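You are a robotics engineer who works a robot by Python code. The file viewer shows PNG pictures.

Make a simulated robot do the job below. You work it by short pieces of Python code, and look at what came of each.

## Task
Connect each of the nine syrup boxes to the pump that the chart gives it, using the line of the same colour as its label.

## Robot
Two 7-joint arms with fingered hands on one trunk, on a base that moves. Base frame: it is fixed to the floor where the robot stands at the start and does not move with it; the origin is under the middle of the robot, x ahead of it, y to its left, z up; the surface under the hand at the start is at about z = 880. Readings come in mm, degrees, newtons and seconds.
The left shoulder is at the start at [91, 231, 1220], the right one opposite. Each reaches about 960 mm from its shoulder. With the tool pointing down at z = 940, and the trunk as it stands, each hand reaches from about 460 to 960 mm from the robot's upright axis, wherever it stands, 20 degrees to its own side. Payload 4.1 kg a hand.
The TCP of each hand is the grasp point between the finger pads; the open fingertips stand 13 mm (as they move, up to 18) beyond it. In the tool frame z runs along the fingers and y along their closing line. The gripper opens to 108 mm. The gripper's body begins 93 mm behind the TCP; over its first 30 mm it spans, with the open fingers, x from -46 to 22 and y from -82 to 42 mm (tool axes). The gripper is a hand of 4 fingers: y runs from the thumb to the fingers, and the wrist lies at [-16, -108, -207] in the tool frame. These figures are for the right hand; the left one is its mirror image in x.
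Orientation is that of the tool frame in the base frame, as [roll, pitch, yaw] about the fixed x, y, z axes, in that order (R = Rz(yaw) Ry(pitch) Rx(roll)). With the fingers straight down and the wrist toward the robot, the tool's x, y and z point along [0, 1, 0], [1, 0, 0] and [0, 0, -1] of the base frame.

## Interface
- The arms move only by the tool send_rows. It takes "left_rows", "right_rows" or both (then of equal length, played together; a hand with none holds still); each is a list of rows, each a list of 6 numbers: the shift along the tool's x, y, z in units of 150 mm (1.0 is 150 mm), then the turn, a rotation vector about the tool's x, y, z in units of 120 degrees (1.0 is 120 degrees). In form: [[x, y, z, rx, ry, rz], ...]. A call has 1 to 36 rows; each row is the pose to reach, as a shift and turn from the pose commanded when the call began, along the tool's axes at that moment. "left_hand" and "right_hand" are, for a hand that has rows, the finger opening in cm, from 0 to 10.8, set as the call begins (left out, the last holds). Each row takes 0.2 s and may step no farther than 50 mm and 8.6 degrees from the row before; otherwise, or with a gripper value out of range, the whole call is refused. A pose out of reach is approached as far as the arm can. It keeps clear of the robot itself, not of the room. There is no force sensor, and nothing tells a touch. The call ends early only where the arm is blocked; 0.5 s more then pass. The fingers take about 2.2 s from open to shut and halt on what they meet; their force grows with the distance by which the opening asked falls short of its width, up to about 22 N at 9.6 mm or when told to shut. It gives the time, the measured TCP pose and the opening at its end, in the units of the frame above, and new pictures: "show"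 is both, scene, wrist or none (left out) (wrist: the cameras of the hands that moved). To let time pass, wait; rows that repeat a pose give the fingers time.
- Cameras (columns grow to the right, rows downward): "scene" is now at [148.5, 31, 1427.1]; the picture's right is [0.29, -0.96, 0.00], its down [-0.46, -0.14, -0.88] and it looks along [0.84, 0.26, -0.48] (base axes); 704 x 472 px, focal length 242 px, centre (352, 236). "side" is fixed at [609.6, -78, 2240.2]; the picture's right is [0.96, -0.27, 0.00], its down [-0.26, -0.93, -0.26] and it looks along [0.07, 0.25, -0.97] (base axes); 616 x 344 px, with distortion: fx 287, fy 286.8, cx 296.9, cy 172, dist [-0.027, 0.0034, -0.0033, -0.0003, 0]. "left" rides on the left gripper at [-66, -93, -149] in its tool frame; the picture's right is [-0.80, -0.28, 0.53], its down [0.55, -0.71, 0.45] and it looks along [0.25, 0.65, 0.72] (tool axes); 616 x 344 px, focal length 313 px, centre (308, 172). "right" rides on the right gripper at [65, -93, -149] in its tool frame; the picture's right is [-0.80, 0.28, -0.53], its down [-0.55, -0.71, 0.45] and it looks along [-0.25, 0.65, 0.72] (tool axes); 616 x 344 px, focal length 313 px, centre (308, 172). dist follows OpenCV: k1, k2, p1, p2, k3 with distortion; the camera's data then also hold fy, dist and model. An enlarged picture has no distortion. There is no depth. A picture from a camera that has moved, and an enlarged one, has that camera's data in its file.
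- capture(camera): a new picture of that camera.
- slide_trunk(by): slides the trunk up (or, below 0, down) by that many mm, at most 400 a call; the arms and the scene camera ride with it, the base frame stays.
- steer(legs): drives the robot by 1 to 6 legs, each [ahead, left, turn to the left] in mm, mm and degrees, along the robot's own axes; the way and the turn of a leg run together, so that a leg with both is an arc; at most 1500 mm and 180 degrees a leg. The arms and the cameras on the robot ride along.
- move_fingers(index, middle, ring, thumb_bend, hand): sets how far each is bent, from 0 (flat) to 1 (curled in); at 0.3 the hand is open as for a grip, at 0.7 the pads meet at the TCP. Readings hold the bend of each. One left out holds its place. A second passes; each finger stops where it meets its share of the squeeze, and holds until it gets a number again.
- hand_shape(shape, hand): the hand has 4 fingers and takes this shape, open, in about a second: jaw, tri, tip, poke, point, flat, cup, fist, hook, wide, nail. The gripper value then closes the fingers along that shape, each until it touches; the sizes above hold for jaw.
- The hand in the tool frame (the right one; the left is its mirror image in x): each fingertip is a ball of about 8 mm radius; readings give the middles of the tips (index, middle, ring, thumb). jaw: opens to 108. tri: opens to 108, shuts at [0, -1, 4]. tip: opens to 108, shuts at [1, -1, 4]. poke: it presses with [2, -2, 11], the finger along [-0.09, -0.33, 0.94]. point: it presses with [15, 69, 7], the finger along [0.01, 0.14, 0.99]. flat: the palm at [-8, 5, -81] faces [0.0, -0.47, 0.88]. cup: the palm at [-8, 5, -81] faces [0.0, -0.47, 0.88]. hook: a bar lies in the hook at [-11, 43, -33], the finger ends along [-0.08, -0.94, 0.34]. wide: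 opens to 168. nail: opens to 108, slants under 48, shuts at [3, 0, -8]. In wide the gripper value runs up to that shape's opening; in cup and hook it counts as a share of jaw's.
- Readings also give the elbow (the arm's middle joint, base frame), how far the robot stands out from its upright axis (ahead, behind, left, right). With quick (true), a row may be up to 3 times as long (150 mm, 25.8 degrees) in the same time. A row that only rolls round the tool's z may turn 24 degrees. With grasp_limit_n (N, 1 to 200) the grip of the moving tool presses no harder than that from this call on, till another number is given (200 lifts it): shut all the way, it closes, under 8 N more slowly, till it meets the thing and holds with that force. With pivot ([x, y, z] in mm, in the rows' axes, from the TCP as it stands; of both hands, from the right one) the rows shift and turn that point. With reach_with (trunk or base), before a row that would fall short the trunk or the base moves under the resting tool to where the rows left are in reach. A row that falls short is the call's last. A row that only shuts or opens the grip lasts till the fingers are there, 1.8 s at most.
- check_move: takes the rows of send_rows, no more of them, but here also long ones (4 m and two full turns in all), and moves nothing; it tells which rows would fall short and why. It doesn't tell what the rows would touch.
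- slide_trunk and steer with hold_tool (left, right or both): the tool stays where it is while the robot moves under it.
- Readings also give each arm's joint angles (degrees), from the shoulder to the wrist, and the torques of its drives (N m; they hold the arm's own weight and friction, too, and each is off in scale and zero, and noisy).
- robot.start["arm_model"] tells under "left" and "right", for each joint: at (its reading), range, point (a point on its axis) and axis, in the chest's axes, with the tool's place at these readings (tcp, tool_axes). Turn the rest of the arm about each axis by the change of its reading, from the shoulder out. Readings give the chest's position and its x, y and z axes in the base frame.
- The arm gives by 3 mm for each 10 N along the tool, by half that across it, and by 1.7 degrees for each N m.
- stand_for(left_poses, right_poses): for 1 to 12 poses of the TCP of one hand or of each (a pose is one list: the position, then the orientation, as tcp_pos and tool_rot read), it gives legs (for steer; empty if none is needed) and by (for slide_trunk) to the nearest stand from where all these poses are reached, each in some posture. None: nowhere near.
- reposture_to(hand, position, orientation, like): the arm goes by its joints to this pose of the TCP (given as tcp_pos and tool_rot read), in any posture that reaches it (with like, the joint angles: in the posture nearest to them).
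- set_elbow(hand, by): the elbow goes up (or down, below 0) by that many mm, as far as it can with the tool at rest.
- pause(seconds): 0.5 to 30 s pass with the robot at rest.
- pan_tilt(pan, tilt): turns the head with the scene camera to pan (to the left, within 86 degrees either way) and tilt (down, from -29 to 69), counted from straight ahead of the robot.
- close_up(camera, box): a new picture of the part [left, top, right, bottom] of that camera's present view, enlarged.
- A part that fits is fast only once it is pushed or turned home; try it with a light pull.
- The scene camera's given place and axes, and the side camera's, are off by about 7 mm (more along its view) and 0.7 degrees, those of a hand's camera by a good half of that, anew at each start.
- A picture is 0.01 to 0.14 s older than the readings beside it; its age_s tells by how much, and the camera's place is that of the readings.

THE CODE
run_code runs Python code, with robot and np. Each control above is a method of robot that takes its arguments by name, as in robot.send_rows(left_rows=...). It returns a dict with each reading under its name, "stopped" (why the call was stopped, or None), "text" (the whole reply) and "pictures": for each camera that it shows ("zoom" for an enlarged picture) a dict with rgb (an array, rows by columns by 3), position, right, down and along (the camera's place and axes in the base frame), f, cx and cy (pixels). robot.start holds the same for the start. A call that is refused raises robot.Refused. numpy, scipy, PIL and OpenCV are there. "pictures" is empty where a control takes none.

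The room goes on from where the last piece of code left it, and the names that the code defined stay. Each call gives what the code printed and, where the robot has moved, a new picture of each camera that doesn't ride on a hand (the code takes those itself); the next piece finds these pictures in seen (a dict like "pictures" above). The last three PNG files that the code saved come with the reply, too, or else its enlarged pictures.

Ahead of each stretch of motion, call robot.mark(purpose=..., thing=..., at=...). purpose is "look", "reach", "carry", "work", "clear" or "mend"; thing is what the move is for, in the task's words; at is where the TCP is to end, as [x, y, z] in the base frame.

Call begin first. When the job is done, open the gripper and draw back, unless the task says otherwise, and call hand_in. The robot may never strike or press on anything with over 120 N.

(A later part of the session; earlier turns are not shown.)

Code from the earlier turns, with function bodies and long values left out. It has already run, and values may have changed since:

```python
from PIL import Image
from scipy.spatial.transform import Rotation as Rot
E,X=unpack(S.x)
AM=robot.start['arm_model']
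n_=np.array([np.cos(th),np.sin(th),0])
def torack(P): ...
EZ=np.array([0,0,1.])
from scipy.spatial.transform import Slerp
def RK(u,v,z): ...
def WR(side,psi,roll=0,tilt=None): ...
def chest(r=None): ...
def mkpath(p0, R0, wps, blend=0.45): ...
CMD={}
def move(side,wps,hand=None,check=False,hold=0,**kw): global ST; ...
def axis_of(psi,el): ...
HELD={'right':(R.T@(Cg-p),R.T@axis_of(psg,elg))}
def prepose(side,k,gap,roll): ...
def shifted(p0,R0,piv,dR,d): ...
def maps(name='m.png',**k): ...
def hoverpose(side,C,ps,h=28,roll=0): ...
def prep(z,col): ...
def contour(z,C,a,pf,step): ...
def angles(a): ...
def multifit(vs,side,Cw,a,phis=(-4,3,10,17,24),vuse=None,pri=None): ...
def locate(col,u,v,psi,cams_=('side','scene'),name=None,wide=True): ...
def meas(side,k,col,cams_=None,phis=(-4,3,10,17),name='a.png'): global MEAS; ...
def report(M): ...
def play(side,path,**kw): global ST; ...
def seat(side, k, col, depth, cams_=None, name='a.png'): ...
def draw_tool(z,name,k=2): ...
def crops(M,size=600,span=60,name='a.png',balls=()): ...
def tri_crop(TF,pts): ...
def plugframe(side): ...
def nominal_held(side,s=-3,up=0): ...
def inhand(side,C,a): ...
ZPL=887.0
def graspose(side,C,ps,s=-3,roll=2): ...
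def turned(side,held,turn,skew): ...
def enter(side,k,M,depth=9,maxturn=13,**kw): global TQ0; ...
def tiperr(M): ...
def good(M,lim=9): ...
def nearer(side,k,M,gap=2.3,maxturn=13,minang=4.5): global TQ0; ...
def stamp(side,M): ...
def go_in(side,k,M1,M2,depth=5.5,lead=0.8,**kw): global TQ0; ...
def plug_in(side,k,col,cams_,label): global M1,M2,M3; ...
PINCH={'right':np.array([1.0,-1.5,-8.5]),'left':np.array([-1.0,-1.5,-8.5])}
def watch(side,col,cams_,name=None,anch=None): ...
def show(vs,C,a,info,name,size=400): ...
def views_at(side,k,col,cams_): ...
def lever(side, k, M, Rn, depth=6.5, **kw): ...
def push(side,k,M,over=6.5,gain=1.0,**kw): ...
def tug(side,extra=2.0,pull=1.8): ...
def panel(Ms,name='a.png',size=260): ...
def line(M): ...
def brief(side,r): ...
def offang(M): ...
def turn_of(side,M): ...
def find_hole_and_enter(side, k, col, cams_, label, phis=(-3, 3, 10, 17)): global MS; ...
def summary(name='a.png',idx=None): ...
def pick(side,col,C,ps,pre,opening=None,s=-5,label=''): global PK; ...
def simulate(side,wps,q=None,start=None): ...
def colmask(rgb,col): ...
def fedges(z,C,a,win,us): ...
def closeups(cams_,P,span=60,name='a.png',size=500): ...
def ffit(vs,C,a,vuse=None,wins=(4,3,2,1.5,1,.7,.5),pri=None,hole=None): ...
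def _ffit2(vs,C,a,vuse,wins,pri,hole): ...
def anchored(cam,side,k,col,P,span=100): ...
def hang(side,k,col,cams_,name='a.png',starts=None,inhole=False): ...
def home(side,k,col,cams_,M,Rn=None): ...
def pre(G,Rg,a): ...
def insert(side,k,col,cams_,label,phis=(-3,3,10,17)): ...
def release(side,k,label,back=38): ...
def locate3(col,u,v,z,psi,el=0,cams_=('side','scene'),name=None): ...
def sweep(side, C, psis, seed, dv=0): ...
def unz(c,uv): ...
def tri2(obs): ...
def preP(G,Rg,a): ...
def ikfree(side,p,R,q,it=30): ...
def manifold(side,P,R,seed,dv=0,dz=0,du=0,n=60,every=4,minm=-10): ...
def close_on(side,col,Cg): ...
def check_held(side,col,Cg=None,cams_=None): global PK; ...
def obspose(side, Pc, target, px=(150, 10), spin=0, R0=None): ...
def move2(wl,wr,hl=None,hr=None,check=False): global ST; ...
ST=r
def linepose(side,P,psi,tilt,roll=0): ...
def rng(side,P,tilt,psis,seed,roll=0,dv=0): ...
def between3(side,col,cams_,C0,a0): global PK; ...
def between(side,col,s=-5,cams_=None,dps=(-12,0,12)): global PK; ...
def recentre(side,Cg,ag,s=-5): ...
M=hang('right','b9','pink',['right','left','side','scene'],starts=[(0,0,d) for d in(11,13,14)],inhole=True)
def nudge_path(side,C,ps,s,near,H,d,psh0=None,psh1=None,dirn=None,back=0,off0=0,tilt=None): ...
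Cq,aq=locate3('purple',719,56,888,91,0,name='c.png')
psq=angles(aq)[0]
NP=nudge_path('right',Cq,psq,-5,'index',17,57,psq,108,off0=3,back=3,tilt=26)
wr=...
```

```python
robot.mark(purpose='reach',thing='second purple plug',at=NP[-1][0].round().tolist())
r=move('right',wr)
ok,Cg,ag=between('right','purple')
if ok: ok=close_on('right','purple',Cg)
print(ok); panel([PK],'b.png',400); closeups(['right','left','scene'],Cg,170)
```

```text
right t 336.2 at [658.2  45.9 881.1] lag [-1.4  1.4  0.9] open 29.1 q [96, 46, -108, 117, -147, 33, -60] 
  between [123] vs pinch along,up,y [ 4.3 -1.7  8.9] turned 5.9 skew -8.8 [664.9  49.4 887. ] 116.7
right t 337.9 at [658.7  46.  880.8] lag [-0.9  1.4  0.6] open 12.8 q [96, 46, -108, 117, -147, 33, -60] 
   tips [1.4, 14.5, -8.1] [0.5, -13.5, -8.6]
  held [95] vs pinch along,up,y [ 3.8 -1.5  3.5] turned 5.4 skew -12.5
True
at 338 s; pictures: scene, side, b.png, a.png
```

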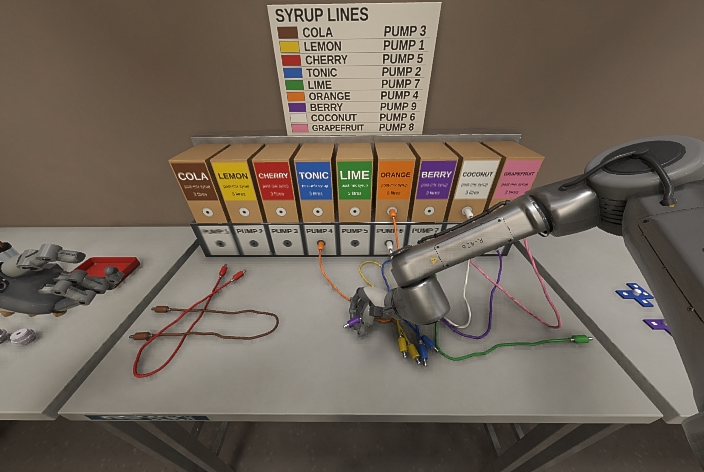

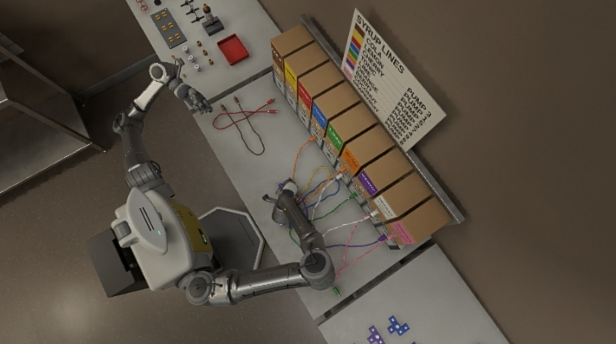

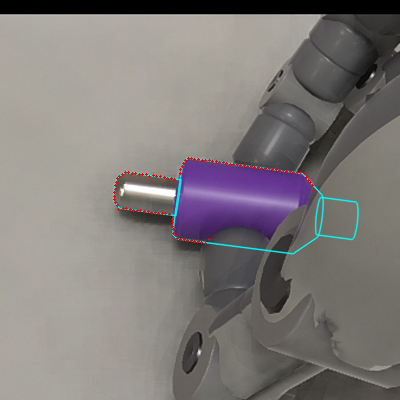

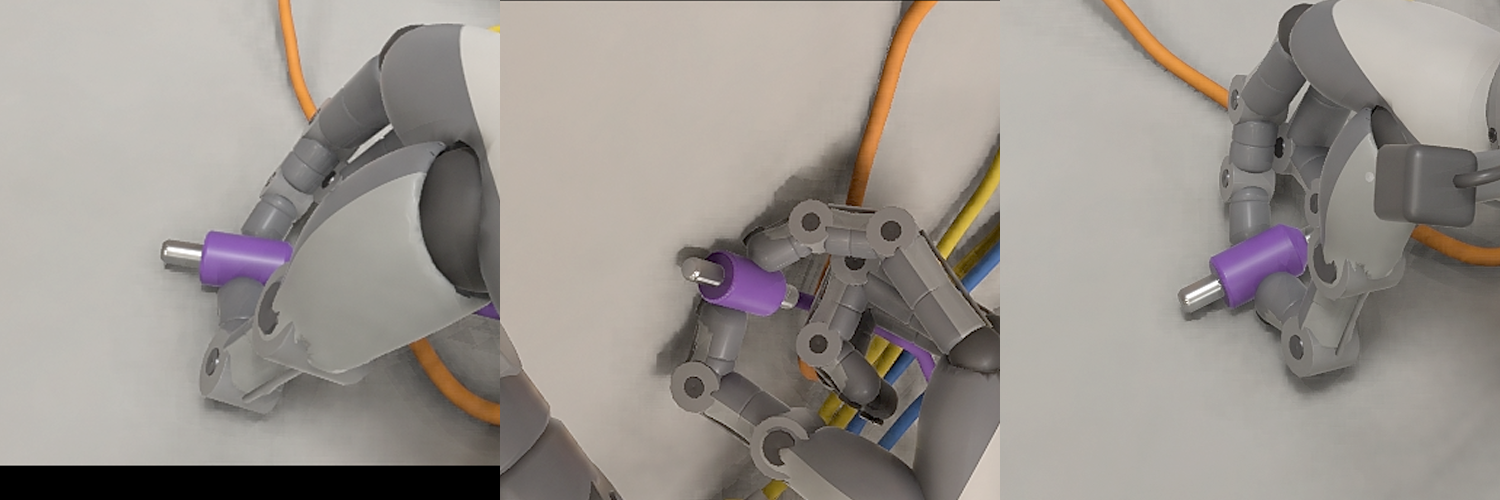

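```python
side,k,col='right','b7','purple'
HELD[side]=turned(side,nominal_held(side,-3.8,-1.5),2,-8); HELD[side][0][1]+=2.0
Pi,Ri=prepose(side,k,7,68)
wc=[(RK(660,25,955),WR(side,100,8,28),28),(RK(675,-90,1060),WR(side,55,45),40),(RK(750,-178,1075),WR(side,8,66),40),(Pi-n_*50,Ri,38),(Pi,Ri,20)]
simulate(side,wc+[(Pi+n_*28,Ri,10)]); r=move(side,wc+[(Pi+n_*28,Ri,14)],check=True)
if 'every row is in reach' in r['text']:
    robot.mark(purpose='carry',thing='purple plug to the BERRY box',at=Pi.round().tolist())
    r=move(side,wc)
    M=insert(side,k,col,['right','left','side','scene'],'purple plug into the BERRY box',phis=(-3,3,10,17,24))
```

```text
sim [ 0.  27.1] [ 78.  61. -74.  68. -69.  61. -42.]
25 every row is in reach
right fingertips at the last pose, as now bent (base frame): [[927.0, 84.0, 1046.0], [904.0, 48.0, 1081.0], [884.0, 45.0, 1085.0], [926.0, 94.0, 1072.0]]
right t 344.1 at [ 888.1 -174.2 1055.2] lag [ 0.4  1.  -0.1] open 12.2 q [102, 66, -119, 81, -38, 40, -53] 
right t 345.3 at [ 895.4 -166.5 1054.2] lag [1.7 1.  0.3] open 12.7 q [102, 64, -119, 80, -38, 40, -53] 
   tips [[3.1, 13.2, -7.1], [0.5, -13.5, -8.6]] force [-0.6 -1.   1.3]
right t 347.0 at [ 898.7 -165.8 1052.2] lag [-0.1  1.2 -0.1] open 12.9 q [102, 64, -118, 78, -38, 40, -53] 
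   tips [[1.2, 14.1, -8.1], [0.5, -13.5, -8.6]] force [ 1.4 -0.2 -1.6]
right t 348.5 at [ 900.9 -173.  1055.1] lag [-1.3  1.1 -1.3] open 12.4 q [102, 64, -120, 78, -36, 41, -55] 
   tips [[1.2, 14.1, -8.1], [0.4, -13.6, -8.5]] force [ 4.4 -4.2  1.5]
right t 350.1 at [ 911.6 -173.6 1057.7] lag [-6.6  2.8  0.2] open 12.7 q [101, 62, -119, 74, -34, 43, -57] 
   tips [[1.2, 14.1, -8.1], [1.1, -13.4, -9.9]] force [18.6 -4.6  0.6]
right t 351.4 at [ 909.6 -175.4 1056.7] lag [ 0.8  1.  -0.8] open 12.0 q [102, 63, -119, 76, -35, 42, -56] 
   tips [[1.2, 14.1, -8.1], [1.3, -12.9, -9.0]] force [-0.6 -4.2  1. ]
   ['right:b7/72', 'left:b7/71', 'side:b7/37', 'scene loose'] | tip [-8.7 -7.7  1.4] yaw,pitch [-14.1   5.5] inl [83, 103, 50, 47] vs pinch along,up,y [ 2.9 -0.3  3.4] turned 17.4 skew -7.5
   ['right:b7/65', 'left:b7/63', 'side:b7/45', 'scene loose'] | tip [-2.2 -0.6  0.9] yaw,pitch [-14.1   7.3] inl [89, 105, 50, 55] vs pinch along,up,y [2.3 0.  4.1] turned 18.1 skew -9.3
   ['right:b7/59', 'left:b7/65', 'side:b7/35', 'scene loose'] | tip [ 1.7 -0.1  0.7] yaw,pitch [-14.8   8.9] inl [45, 76, 33, 52] vs pinch along,up,y [2.9 0.4 3.1] turned 19.4 skew -10.3
   ['right:b7/51', 'left:b7/63', 'side:b7/39', 'scene loose'] | tip [ 4.8 -0.8  0.4] yaw,pitch [-4.6  2.3] inl [43, 81, 28, 40] vs pinch along,up,y [ 2.5 -1.   2.4] turned 7.6 skew -8.5
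   ['right loose', 'left:b7/49', 'side loose', 'scene:b7/42'] | tip [13.9 -0.   0.1] yaw,pitch [ 0.  -0.1] inl [47, 78, 29, 46] vs pinch along,up,y [ 1.2 -0.8  4.6] turned 2.2 skew -8.1
   ['right loose', 'left loose', 'side loose', 'scene:b7/42'] | tip [13.4  0.   0.1] yaw,pitch [-0.  -0.1] inl [53, 78, 30, 43] vs pinch along,up,y [ 2.5 -2.1  2.7] turned 2.2 skew -7.9
SEATED
at 351 s; pictures: scene, side, a.png
```

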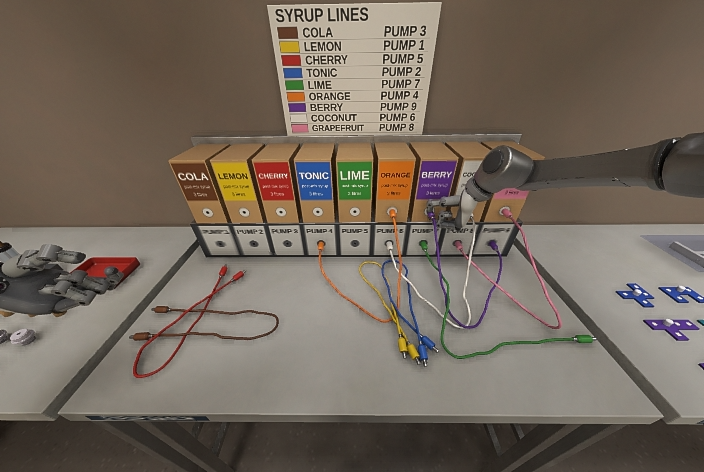

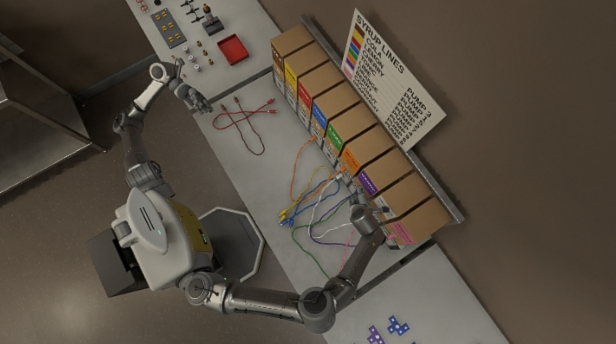

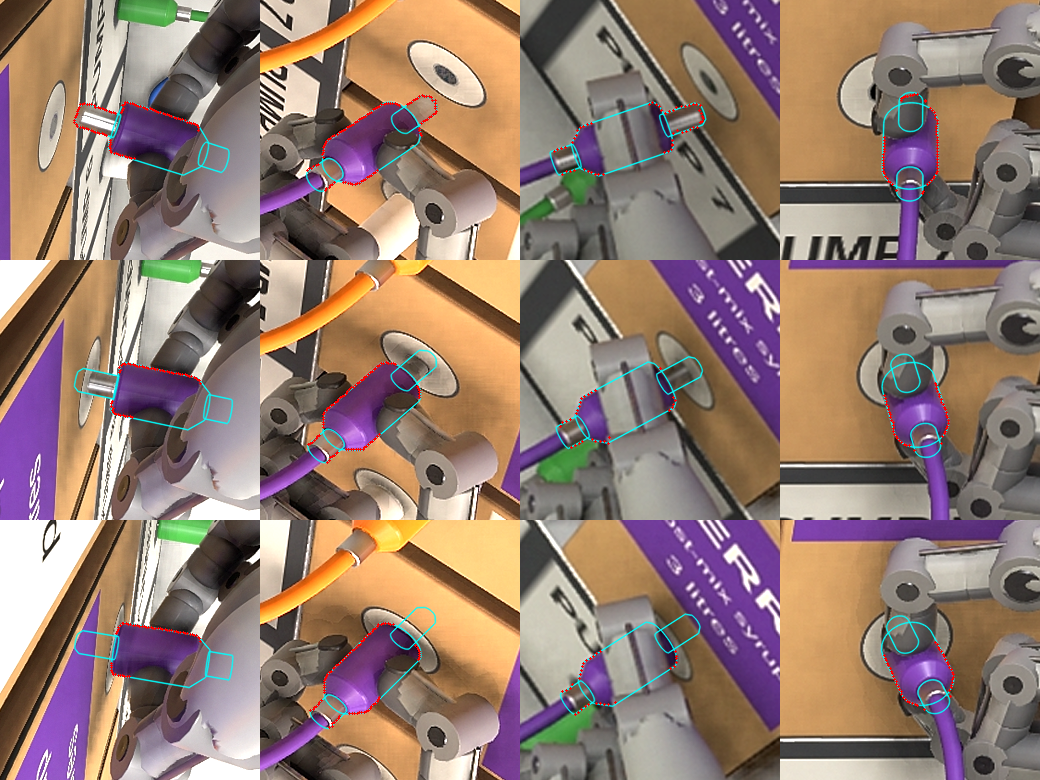

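```python
release('right','b7','purple plug in the BERRY box')
maps(u=(440,935))
closeups(['scene','side'],RK(620,-100,ZPL),200,size=600); closeups(['scene','left'],RK(800,-60,ZPL),260,name='b.png',size=600)
```

```text
right t 352.9 at [ 910.4 -176.6 1057.7] lag [ 1.6 -0.2  0.2] open 30.0 q [102, 63, -119, 76, -35, 42, -56] 
   tips [1.0, 22.6, -8.4] [0.3, -22.7, -8.6]
right t 353.8 at [ 890.1 -205.1 1072.2] lag [ 0.1  0.9 -0.2] open 30.0 q [103, 68, -119, 79, -37, 44, -57]
at 354 s; pictures: scene, side, m.png, a.png, b.png
```

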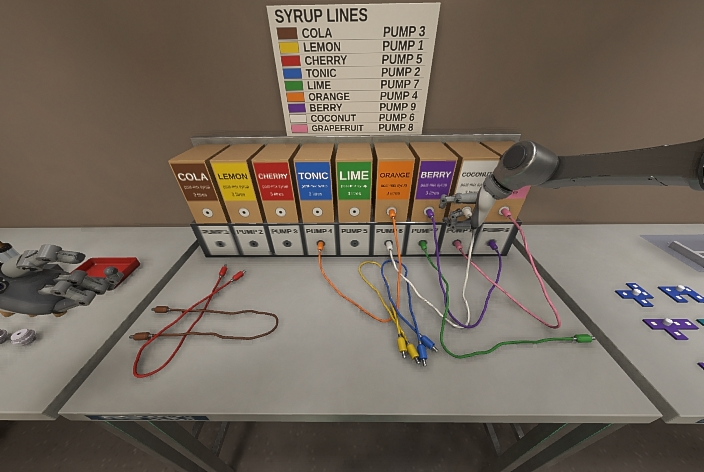

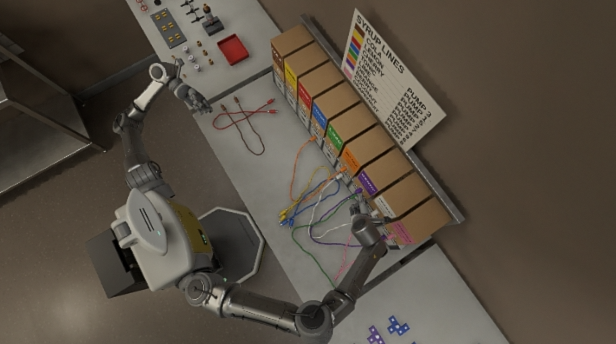

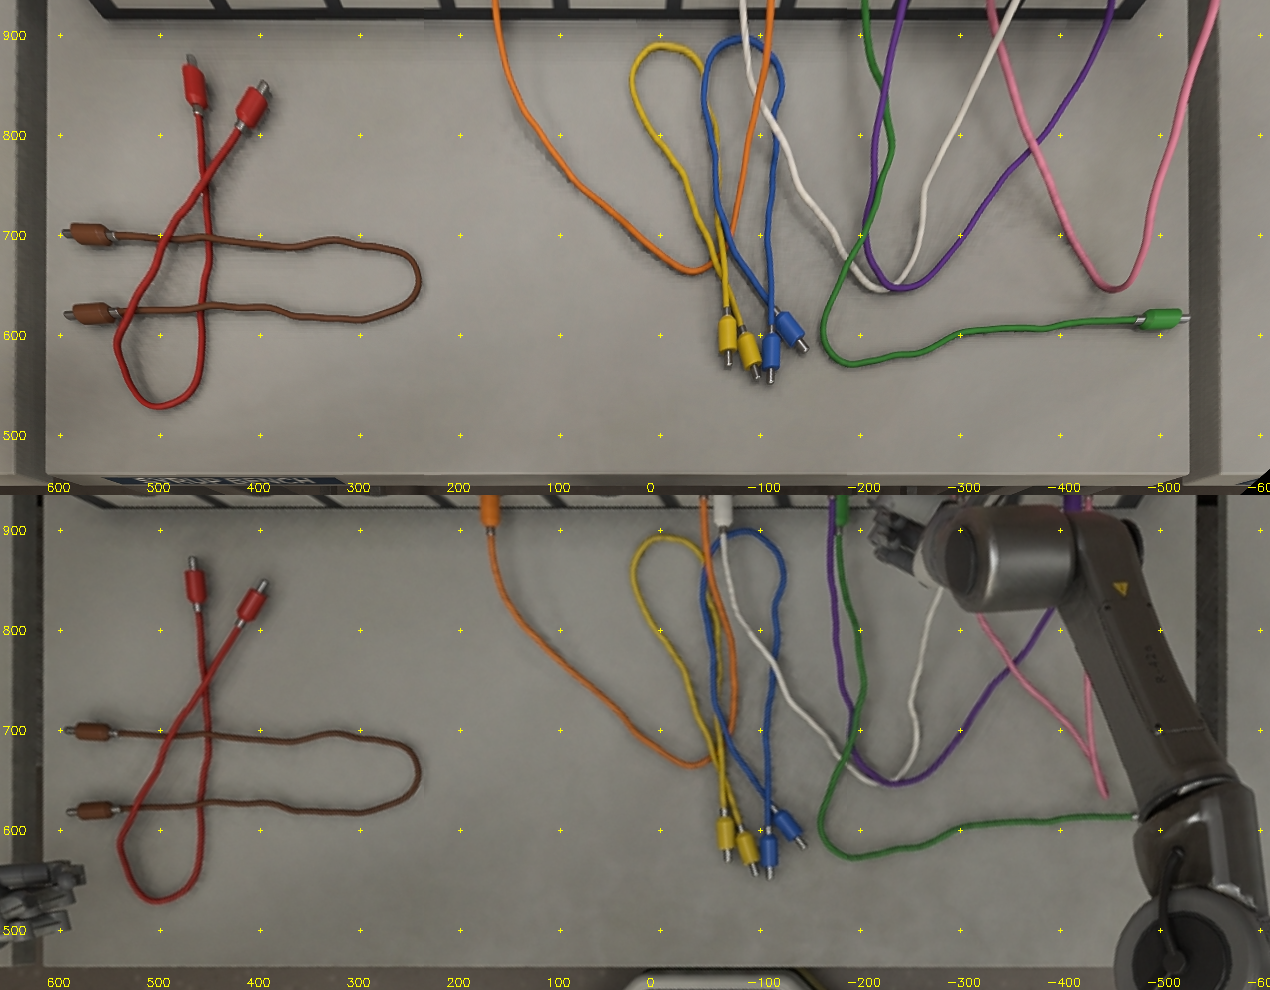

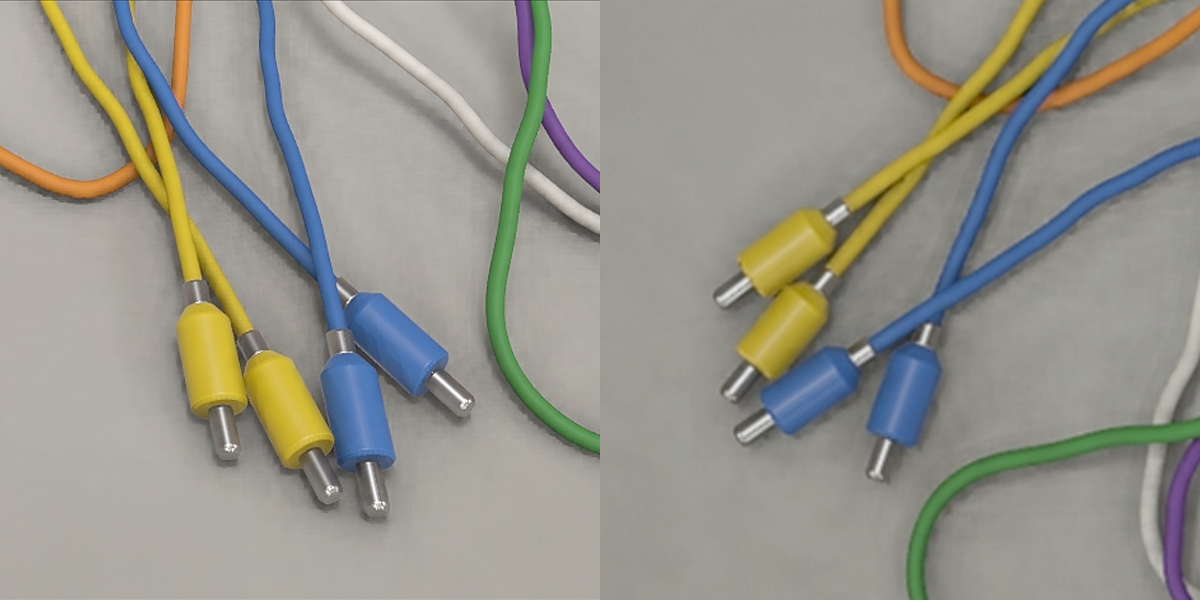

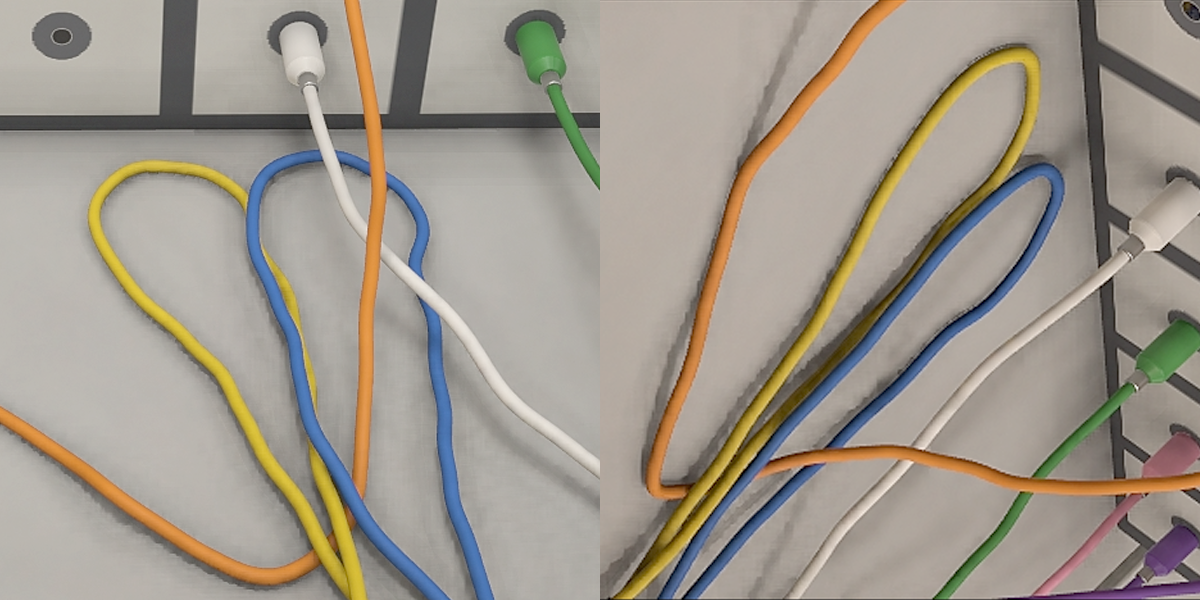

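```python
def simmin(side,wps,q=None,start=None):
    # least-motion joint path: an estimate of what the arm does if it keeps its elbow's swivel
    p0,R0=start or CMD[side]; q=np.array(ST[side+'_joint angles']) if q is None else q; c,A=chest(); lim=np.array(AM[side]['range']); lo=(9999,); mm=99
    for p,R in mkpath(p0,R0,wps):
        q,e,J,pts=ikfree(side,A.T@(p-c),A.T@R,q); el=torack(A@pts[3]+c); lo=min(lo,(el[2],el[0],el[1])); mm=min(mm,np.minimum(q-lim[:,0],lim[:,1]-q).min())
    print('simmin margin',round(mm),'q',q.round(),'lowest elbow z,u,v',np.round(lo),'last',el.round()); return q
Cr2,psr2=locate('red',827,406,-32,name='b.png'); Cr1,psr1=locate('red',845,464,10)
a=axis_of(psr2,0); print('red1 in red2 frame: along, left',((Cr1-Cr2)@a).round(1),((Cr1-Cr2)@np.cross(EZ,a)).round(1))
PoR,RoR=obspose('right',RK(470,-470,1100),RK(910,200,990),px=(135,15))
print('R obs',torack(PoR).round(),np.degrees(Rot.from_matrix(RoR@CMD['right'][1].T).magnitude()).round())
RR=CMD['right'][1]; sl=Slerp([0,1],Rot.from_matrix([RR,RoR]))
wr=[(RK(800,-235,1120),RR,35),(RK(660,-280,1110),sl(0.5).as_matrix(),42),(PoR,RoR,40)]
simulate('right',wr); simmin('right',wr)
G,Rg=graspose('left',Cr2,psr2,s=-5,roll=0)
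wl=[(RK(680,420,1080),WR('left',-25,40),40),(G+EZ*60-a*15,Rg,40),(G+EZ*19,Rg,20),(G,Rg,7)]
simulate('left',wl); simmin('left',wl); r=move2(wl,wr,check=True)
closeups(['scene','side'],RK(800,440,ZPL),200)
```

```text
red [824.8 407.8 887. ] -30.9 inliers [66, 115]
red [844.8 463.6 887. ] 6.3 inliers [63, 85]
red1 in red2 frame: along, left -11.5 58.1
R obs [ 491. -288. 1063.] 46.0
sim [0.  4.3] [  56.  122. -118.  139.   24.   45. -168.]
simmin margin -1 q [  91.  127. -148.  135.    9.   42. -153.] lowest elbow z,u,v [1295.  117. -552.] last [ 117. -552. 1295.]
sim [ 0.  19.2] [  57.   72.  -68.  102. -145.   63.  -50.]
simmin margin 14 q [  36.   64.  -36.  102. -150.   72.  -68.] lowest elbow z,u,v [1049.  206.  633.] last [ 406.  593. 1079.]
19 every row is in reach
left fingertips at the last pose, as now bent (base frame): [[674.0, 652.0, 887.0], [636.0, 635.0, 919.0], [616.0, 637.0, 917.0], [661.0, 609.0, 888.0]]
right fingertips at the last pose, as now bent (base frame): [[557.0, -133.0, 1039.0], [538.0, -181.0, 1047.0], [519.0, -188.0, 1044.0], [548.0, -150.0, 1081.0]]
at 354 s; pictures: scene, side, b.png, a.png
```

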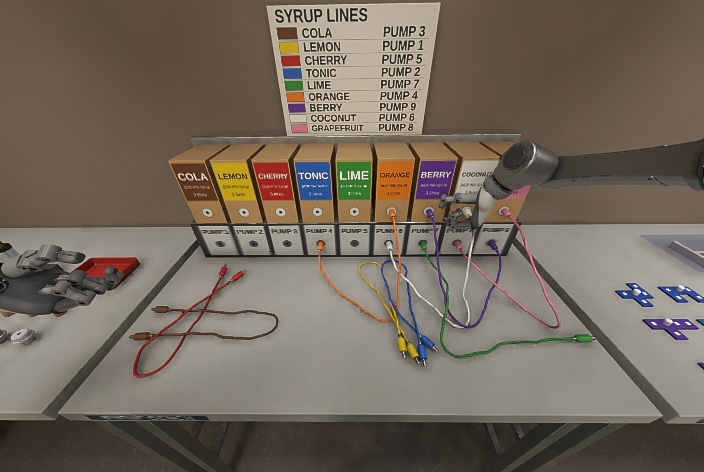

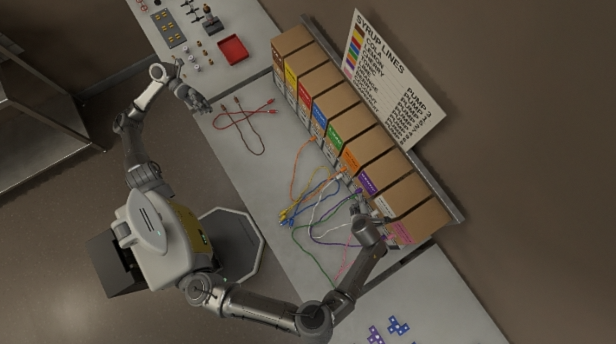

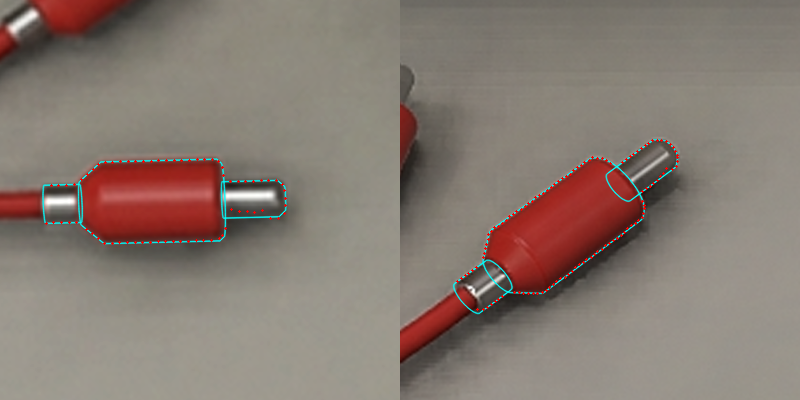

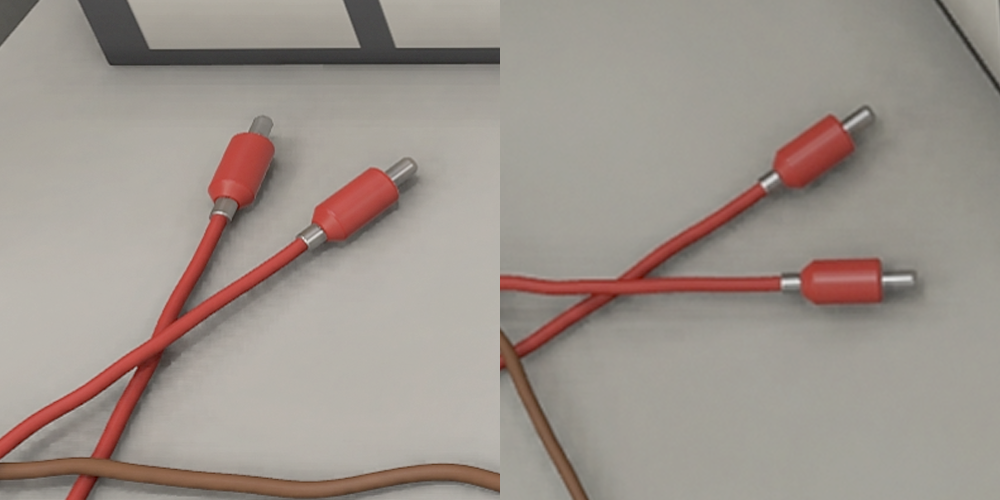

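```python
best_=None
for spin in(-45,-30,-15,0,15,30,45):
    Po,Ro=obspose('right',RK(490,-520,1105),RK(910,200,990),px=(135,15),spin=spin); sl=Slerp([0,1],Rot.from_matrix([RR,Ro]))
    w=[(RK(800,-235,1120),RR,35),(RK(660,-290,1110),sl(0.5).as_matrix(),42),(Po,Ro,40)]
    print(spin,torack(Po).round(),np.degrees(Rot.from_matrix(Ro@RR.T).magnitude()).round(),end=' '); simmin('right',w)
```

```text
-45 [ 525. -359. 1015.] 64.0 simmin margin -33 q [  93.  115. -152.  117.   23.   52. -205.] lowest elbow z,u,v [1300.  189. -567.] last [ 197. -568. 1300.]
-30 [ 513. -350. 1031.] 55.0 simmin margin -14 q [  91.  118. -149.  120.   17.   51. -186.] lowest elbow z,u,v [1300.  173. -565.] last [ 173. -565. 1300.]
-15 [ 504. -342. 1049.] 49.0 simmin margin 2 q [  89.  122. -145.  122.   11.   52. -166.] lowest elbow z,u,v [1301.  151. -560.] last [ 151. -560. 1301.]
0 [ 501. -336. 1070.] 47.0 simmin margin 5 q [  88.  125. -142.  124.    7.   54. -147.] lowest elbow z,u,v [1303.  131. -555.] last [ 131. -555. 1303.]
15 [ 502. -334. 1092.] 49.0 simmin margin 9 q [  88.  128. -138.  126.    5.   56. -127.] lowest elbow z,u,v [1303.  114. -550.] last [ 114. -550. 1303.]
30 [ 508. -334. 1113.] 55.0 simmin margin 12 q [  89.  130. -135.  127.    4.   58. -108.] lowest elbow z,u,v [1302.  103. -546.] last [ 103. -546. 1302.]
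45 [ 519. -337. 1132.] 64.0 simmin margin 14 q [  90.  131. -133.  127.    5.   60.  -89.] lowest elbow z,u,v [1299.   98. -545.] last [  98. -545. 1299.]
at 354 s; pictures: none, as the robot has not moved
```

```python
PoR,RoR=obspose('right',RK(490,-520,1105),RK(910,200,990),px=(135,15),spin=15); sl=Slerp([0,1],Rot.from_matrix([RR,RoR]))
wr=[(RK(800,-235,1120),RR,35),(RK(660,-290,1120),sl(0.5).as_matrix(),42),(PoR,RoR,40)]
NR=nudge_path('left',Cr2,psr2,-5,'index',18,32,psr2,-41,off0=4,back=1)
wl=[(RK(690,420,1070),WR('left',-28,30),45),(NR[0][0]+EZ*45-a*15,NR[0][1],42)]+NR
simmin('left',wl); r=move2(wl,wr,check=True)
if 'fall short' not in r['text']:
    robot.mark(purpose='reach',thing='first red plug (left hand); right hand clears and watches the sockets',at=NR[-1][0].round().tolist())
    r=move2(wl,wr)
    ok,Cg,ag=between('left','red')
    if ok: ok=close_on('left','red',Cg)
    print(ok); panel([PK],'b.png',400); Image.fromarray(robot.capture(camera='right')['pictures']['right']['rgb']).save('a.png')
```

```text
simmin margin -1 q [  35.   68.  -38.  106. -146.   64.  -72.] lowest elbow z,u,v [1049.  206.  633.] last [ 394.  604. 1093.]
24 every row is in reach
left fingertips at the last pose, as now bent (base frame): [[666.0, 621.0, 887.0], [626.0, 610.0, 919.0], [607.0, 616.0, 917.0], [646.0, 581.0, 888.0]]
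right fingertips at the last pose, as now bent (base frame): [[574.0, -172.0, 1068.0], [558.0, -220.0, 1077.0], [539.0, -228.0, 1080.0], [577.0, -192.0, 1109.0]]
left t 359.7 at [804.1 383.8 881.3] lag [-0.6  0.1  0.8] open 28.5 q [37, 69, -41, 107, -146, 64, -70] 
right t 359.7 at [ 501.4 -334.8 1092.9] lag [-0.7 -1.3  0.7] open 30.0 q [74, 126, -127, 128, 10, 57, -132] 
  between [136] vs pinch along,up,y [ 7.2 -2.2  7.1] turned -0.1 skew 1.0 [810.4 385.7 886.8] -40.0
left t 361.2 at [805.1 383.3 881.7] lag [ 0.4 -0.4  1.2] open 12.4 q [37, 69, -41, 106, -146, 64, -70] 
   tips [-4.0, 13.6, -6.9] [-1.5, -14.0, -9.6]
  held [116] vs pinch along,up,y [ 9.3 -2.3  0.8] turned 0.6 skew -6.9
True
at 361 s; pictures: scene, side, b.png, a.png
```

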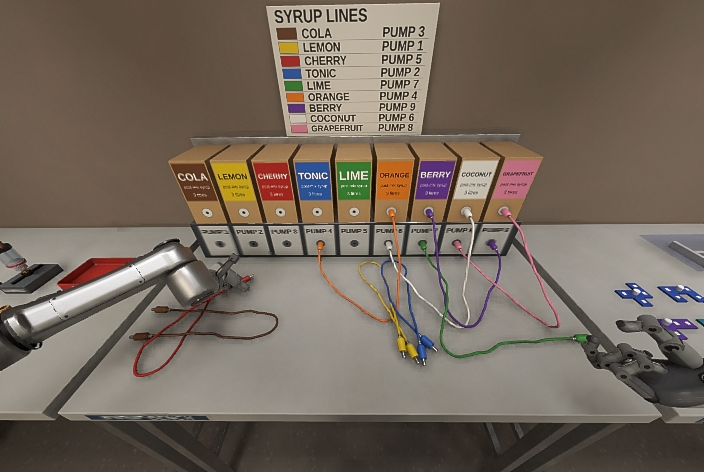

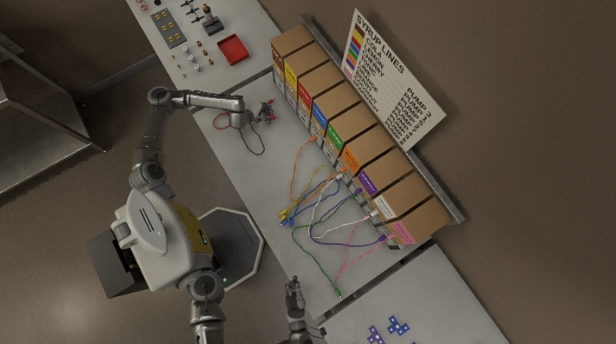

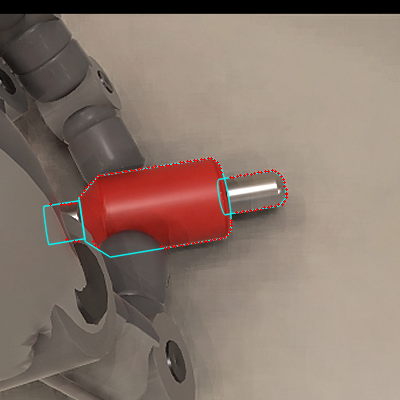

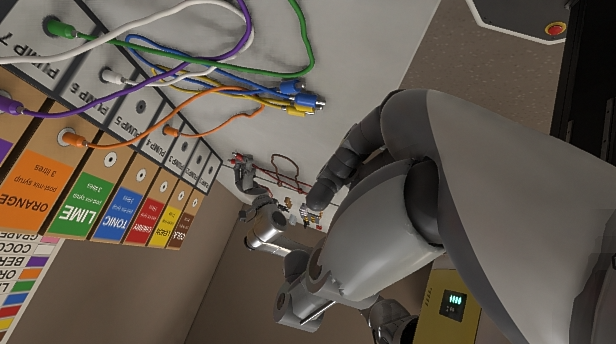

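```python
closeups(['left','scene','side'],PK['C']-PK['a']*8,60)
```

```text
at 361 s; pictures: a.png
```

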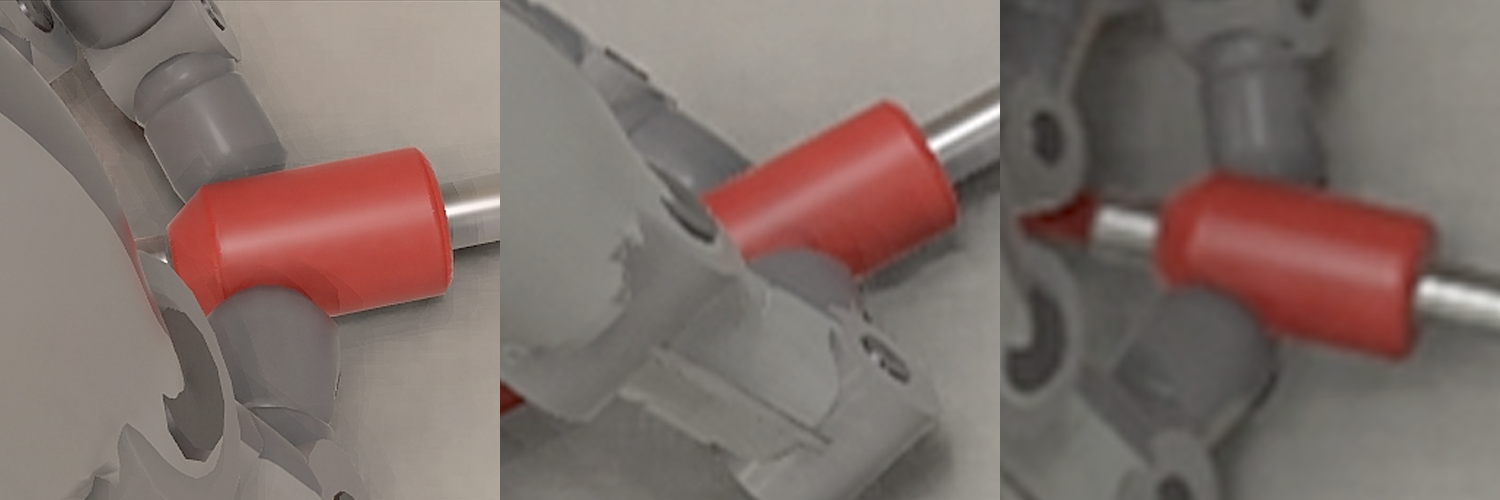

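```python
side,k,col='left','p5','red'
HELD[side]=turned(side,nominal_held(side,-8.5,-1.5),0,-5); HELD[side][0][1]+=2.0
Pi,Ri=prepose(side,k,8,50)
wc=[(RK(790,355,945),WR(side,-45,12),28),(RK(715,190,1030),WR(side,-50,48),45),(RK(760,45,990),WR(side,-22,52),42),(Pi-n_*50,Ri,35),(Pi,Ri,20)]
simmin(side,wc+[(Pi+n_*28,Ri,10)]); r=move(side,wc+[(Pi+n_*28,Ri,14)],check=True)
if 'every row is in reach' in r['text']:
    robot.mark(purpose='carry',thing='red plug to pump 5',at=Pi.round().tolist())
    r=move(side,wc)
    M=insert(side,k,col,['left','right','side'],'red plug into pump 5',phis=(-3,3,10,17,24))
```

```text
simmin margin 23 q [  68.   28.  -49.   68. -125.   80.  -18.] lowest elbow z,u,v [1088.  577.  390.] last [ 591.  351. 1101.]
20 every row is in reach
left fingertips at the last pose, as now bent (base frame): [[853.0, 312.0, 928.0], [814.0, 317.0, 969.0], [797.0, 306.0, 970.0], [858.0, 295.0, 950.0]]
left t 366.1 at [881.8  37.9 933.9] lag [ 0.7 -0.2  0. ] open 11.1 q [66, 30, -50, 76, -125, 82, -13] 
left t 367.6 at [892.7  36.6 934.9] lag [-1.9  0.  -0.1] open 11.6 q [67, 29, -50, 73, -124, 81, -15] 
   tips [[-2.6, 12.9, -6.6], [-0.8, -14.0, -8.6]] force [ 4.8 -0.2  0.6]
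left t 369.1 at [903.   35.7 935.1] lag [-7.1 -0.6 -0. ] open 11.7 q [67, 28, -49, 70, -125, 81, -17] 
   tips [[-3.6, 12.9, -7.8], [-0.4, -13.0, -9.3]] force [21.3  0.3  2. ]
left t 370.4 at [901.9  36.7 934.5] lag [ 1.8  0.4 -0.6] open 11.4 q [67, 28, -49, 71, -125, 82, -16] 
   tips [[-2.4, 12.3, -8.4], [-0.9, -13.4, -9.1]] force [-8.1  0.6  1.4]
   ['left:p5/70', 'right:p5/65', 'side:p5/49'] | tip [-7.5  1.5 -1.1] yaw,pitch [0.7 0.7] inl [106, 112, 45] vs pinch along,up,y [ 8.4 -1.4  3.3] turned 1.1 skew -5.1
   ['left:p5/60', 'right:p5/58', 'side:p5/41'] | tip [ 4.6 -0.   0.2] yaw,pitch [-0.6  0.3] inl [70, 85, 29] vs pinch along,up,y [ 9.6 -0.8  3. ] turned 0.0 skew -5.6
   ['left:p5/48', 'right:p5/47', 'side:p5/36'] | tip [14.  -0.1  0.1] yaw,pitch [-0.4  0.1] inl [70, 87, 28] vs pinch along,up,y [ 8.8 -0.3  3.8] turned 0.0 skew -5.5
   ['left:p5/55', 'right:p5/51', 'side:p5/35'] | tip [14.  -0.   0.1] yaw,pitch [-0.2  0.2] inl [74, 83, 29] vs pinch along,up,y [ 9.7 -0.9  2.5] turned 0.1 skew -5.3
SEATED
at 370 s; pictures: scene, side, a.png
```

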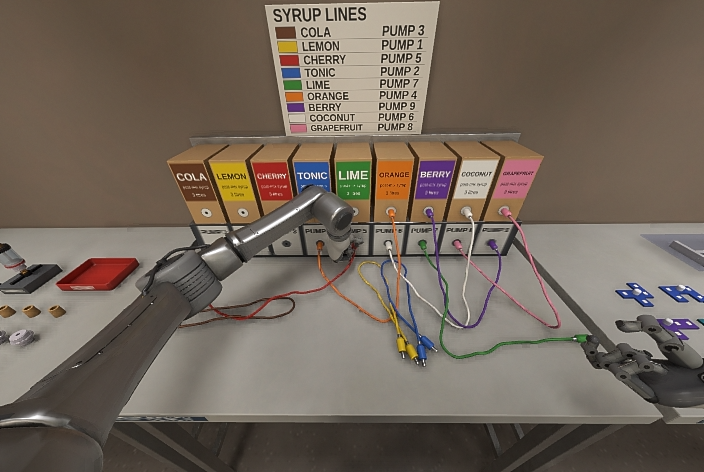

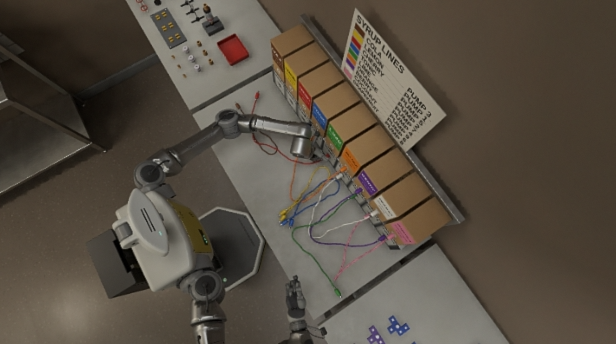

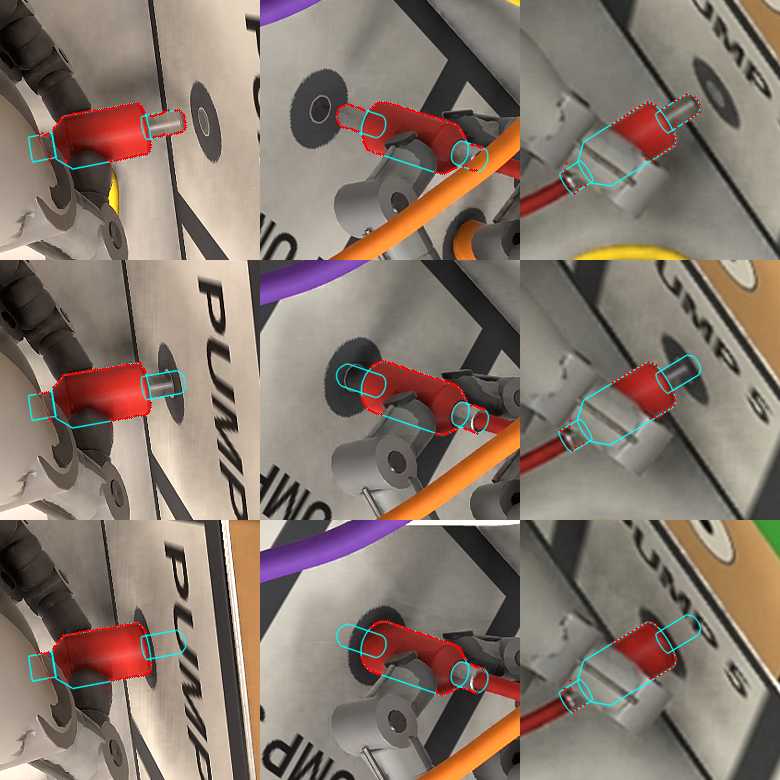

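```python
release('left','p5','red plug in pump 5')
maps(u=(440,935))
closeups(['side','right'],RK(740,420,ZPL),400,size=700)
```

```text
left t 371.7 at [900.3  36.4 935. ] lag [ 0.1  0.1 -0.1] open 29.8 q [67, 28, -49, 71, -125, 82, -16] 
   tips [-1.8, 23.2, -7.2] [0.2, -23.4, -9.0]
left t 372.6 at [879.2  59.6 957.5] lag [-1.  -0.3  0.3] open 29.8 q [66, 33, -48, 79, -123, 85, -14]
at 373 s; pictures: scene, side, m.png, a.png
```

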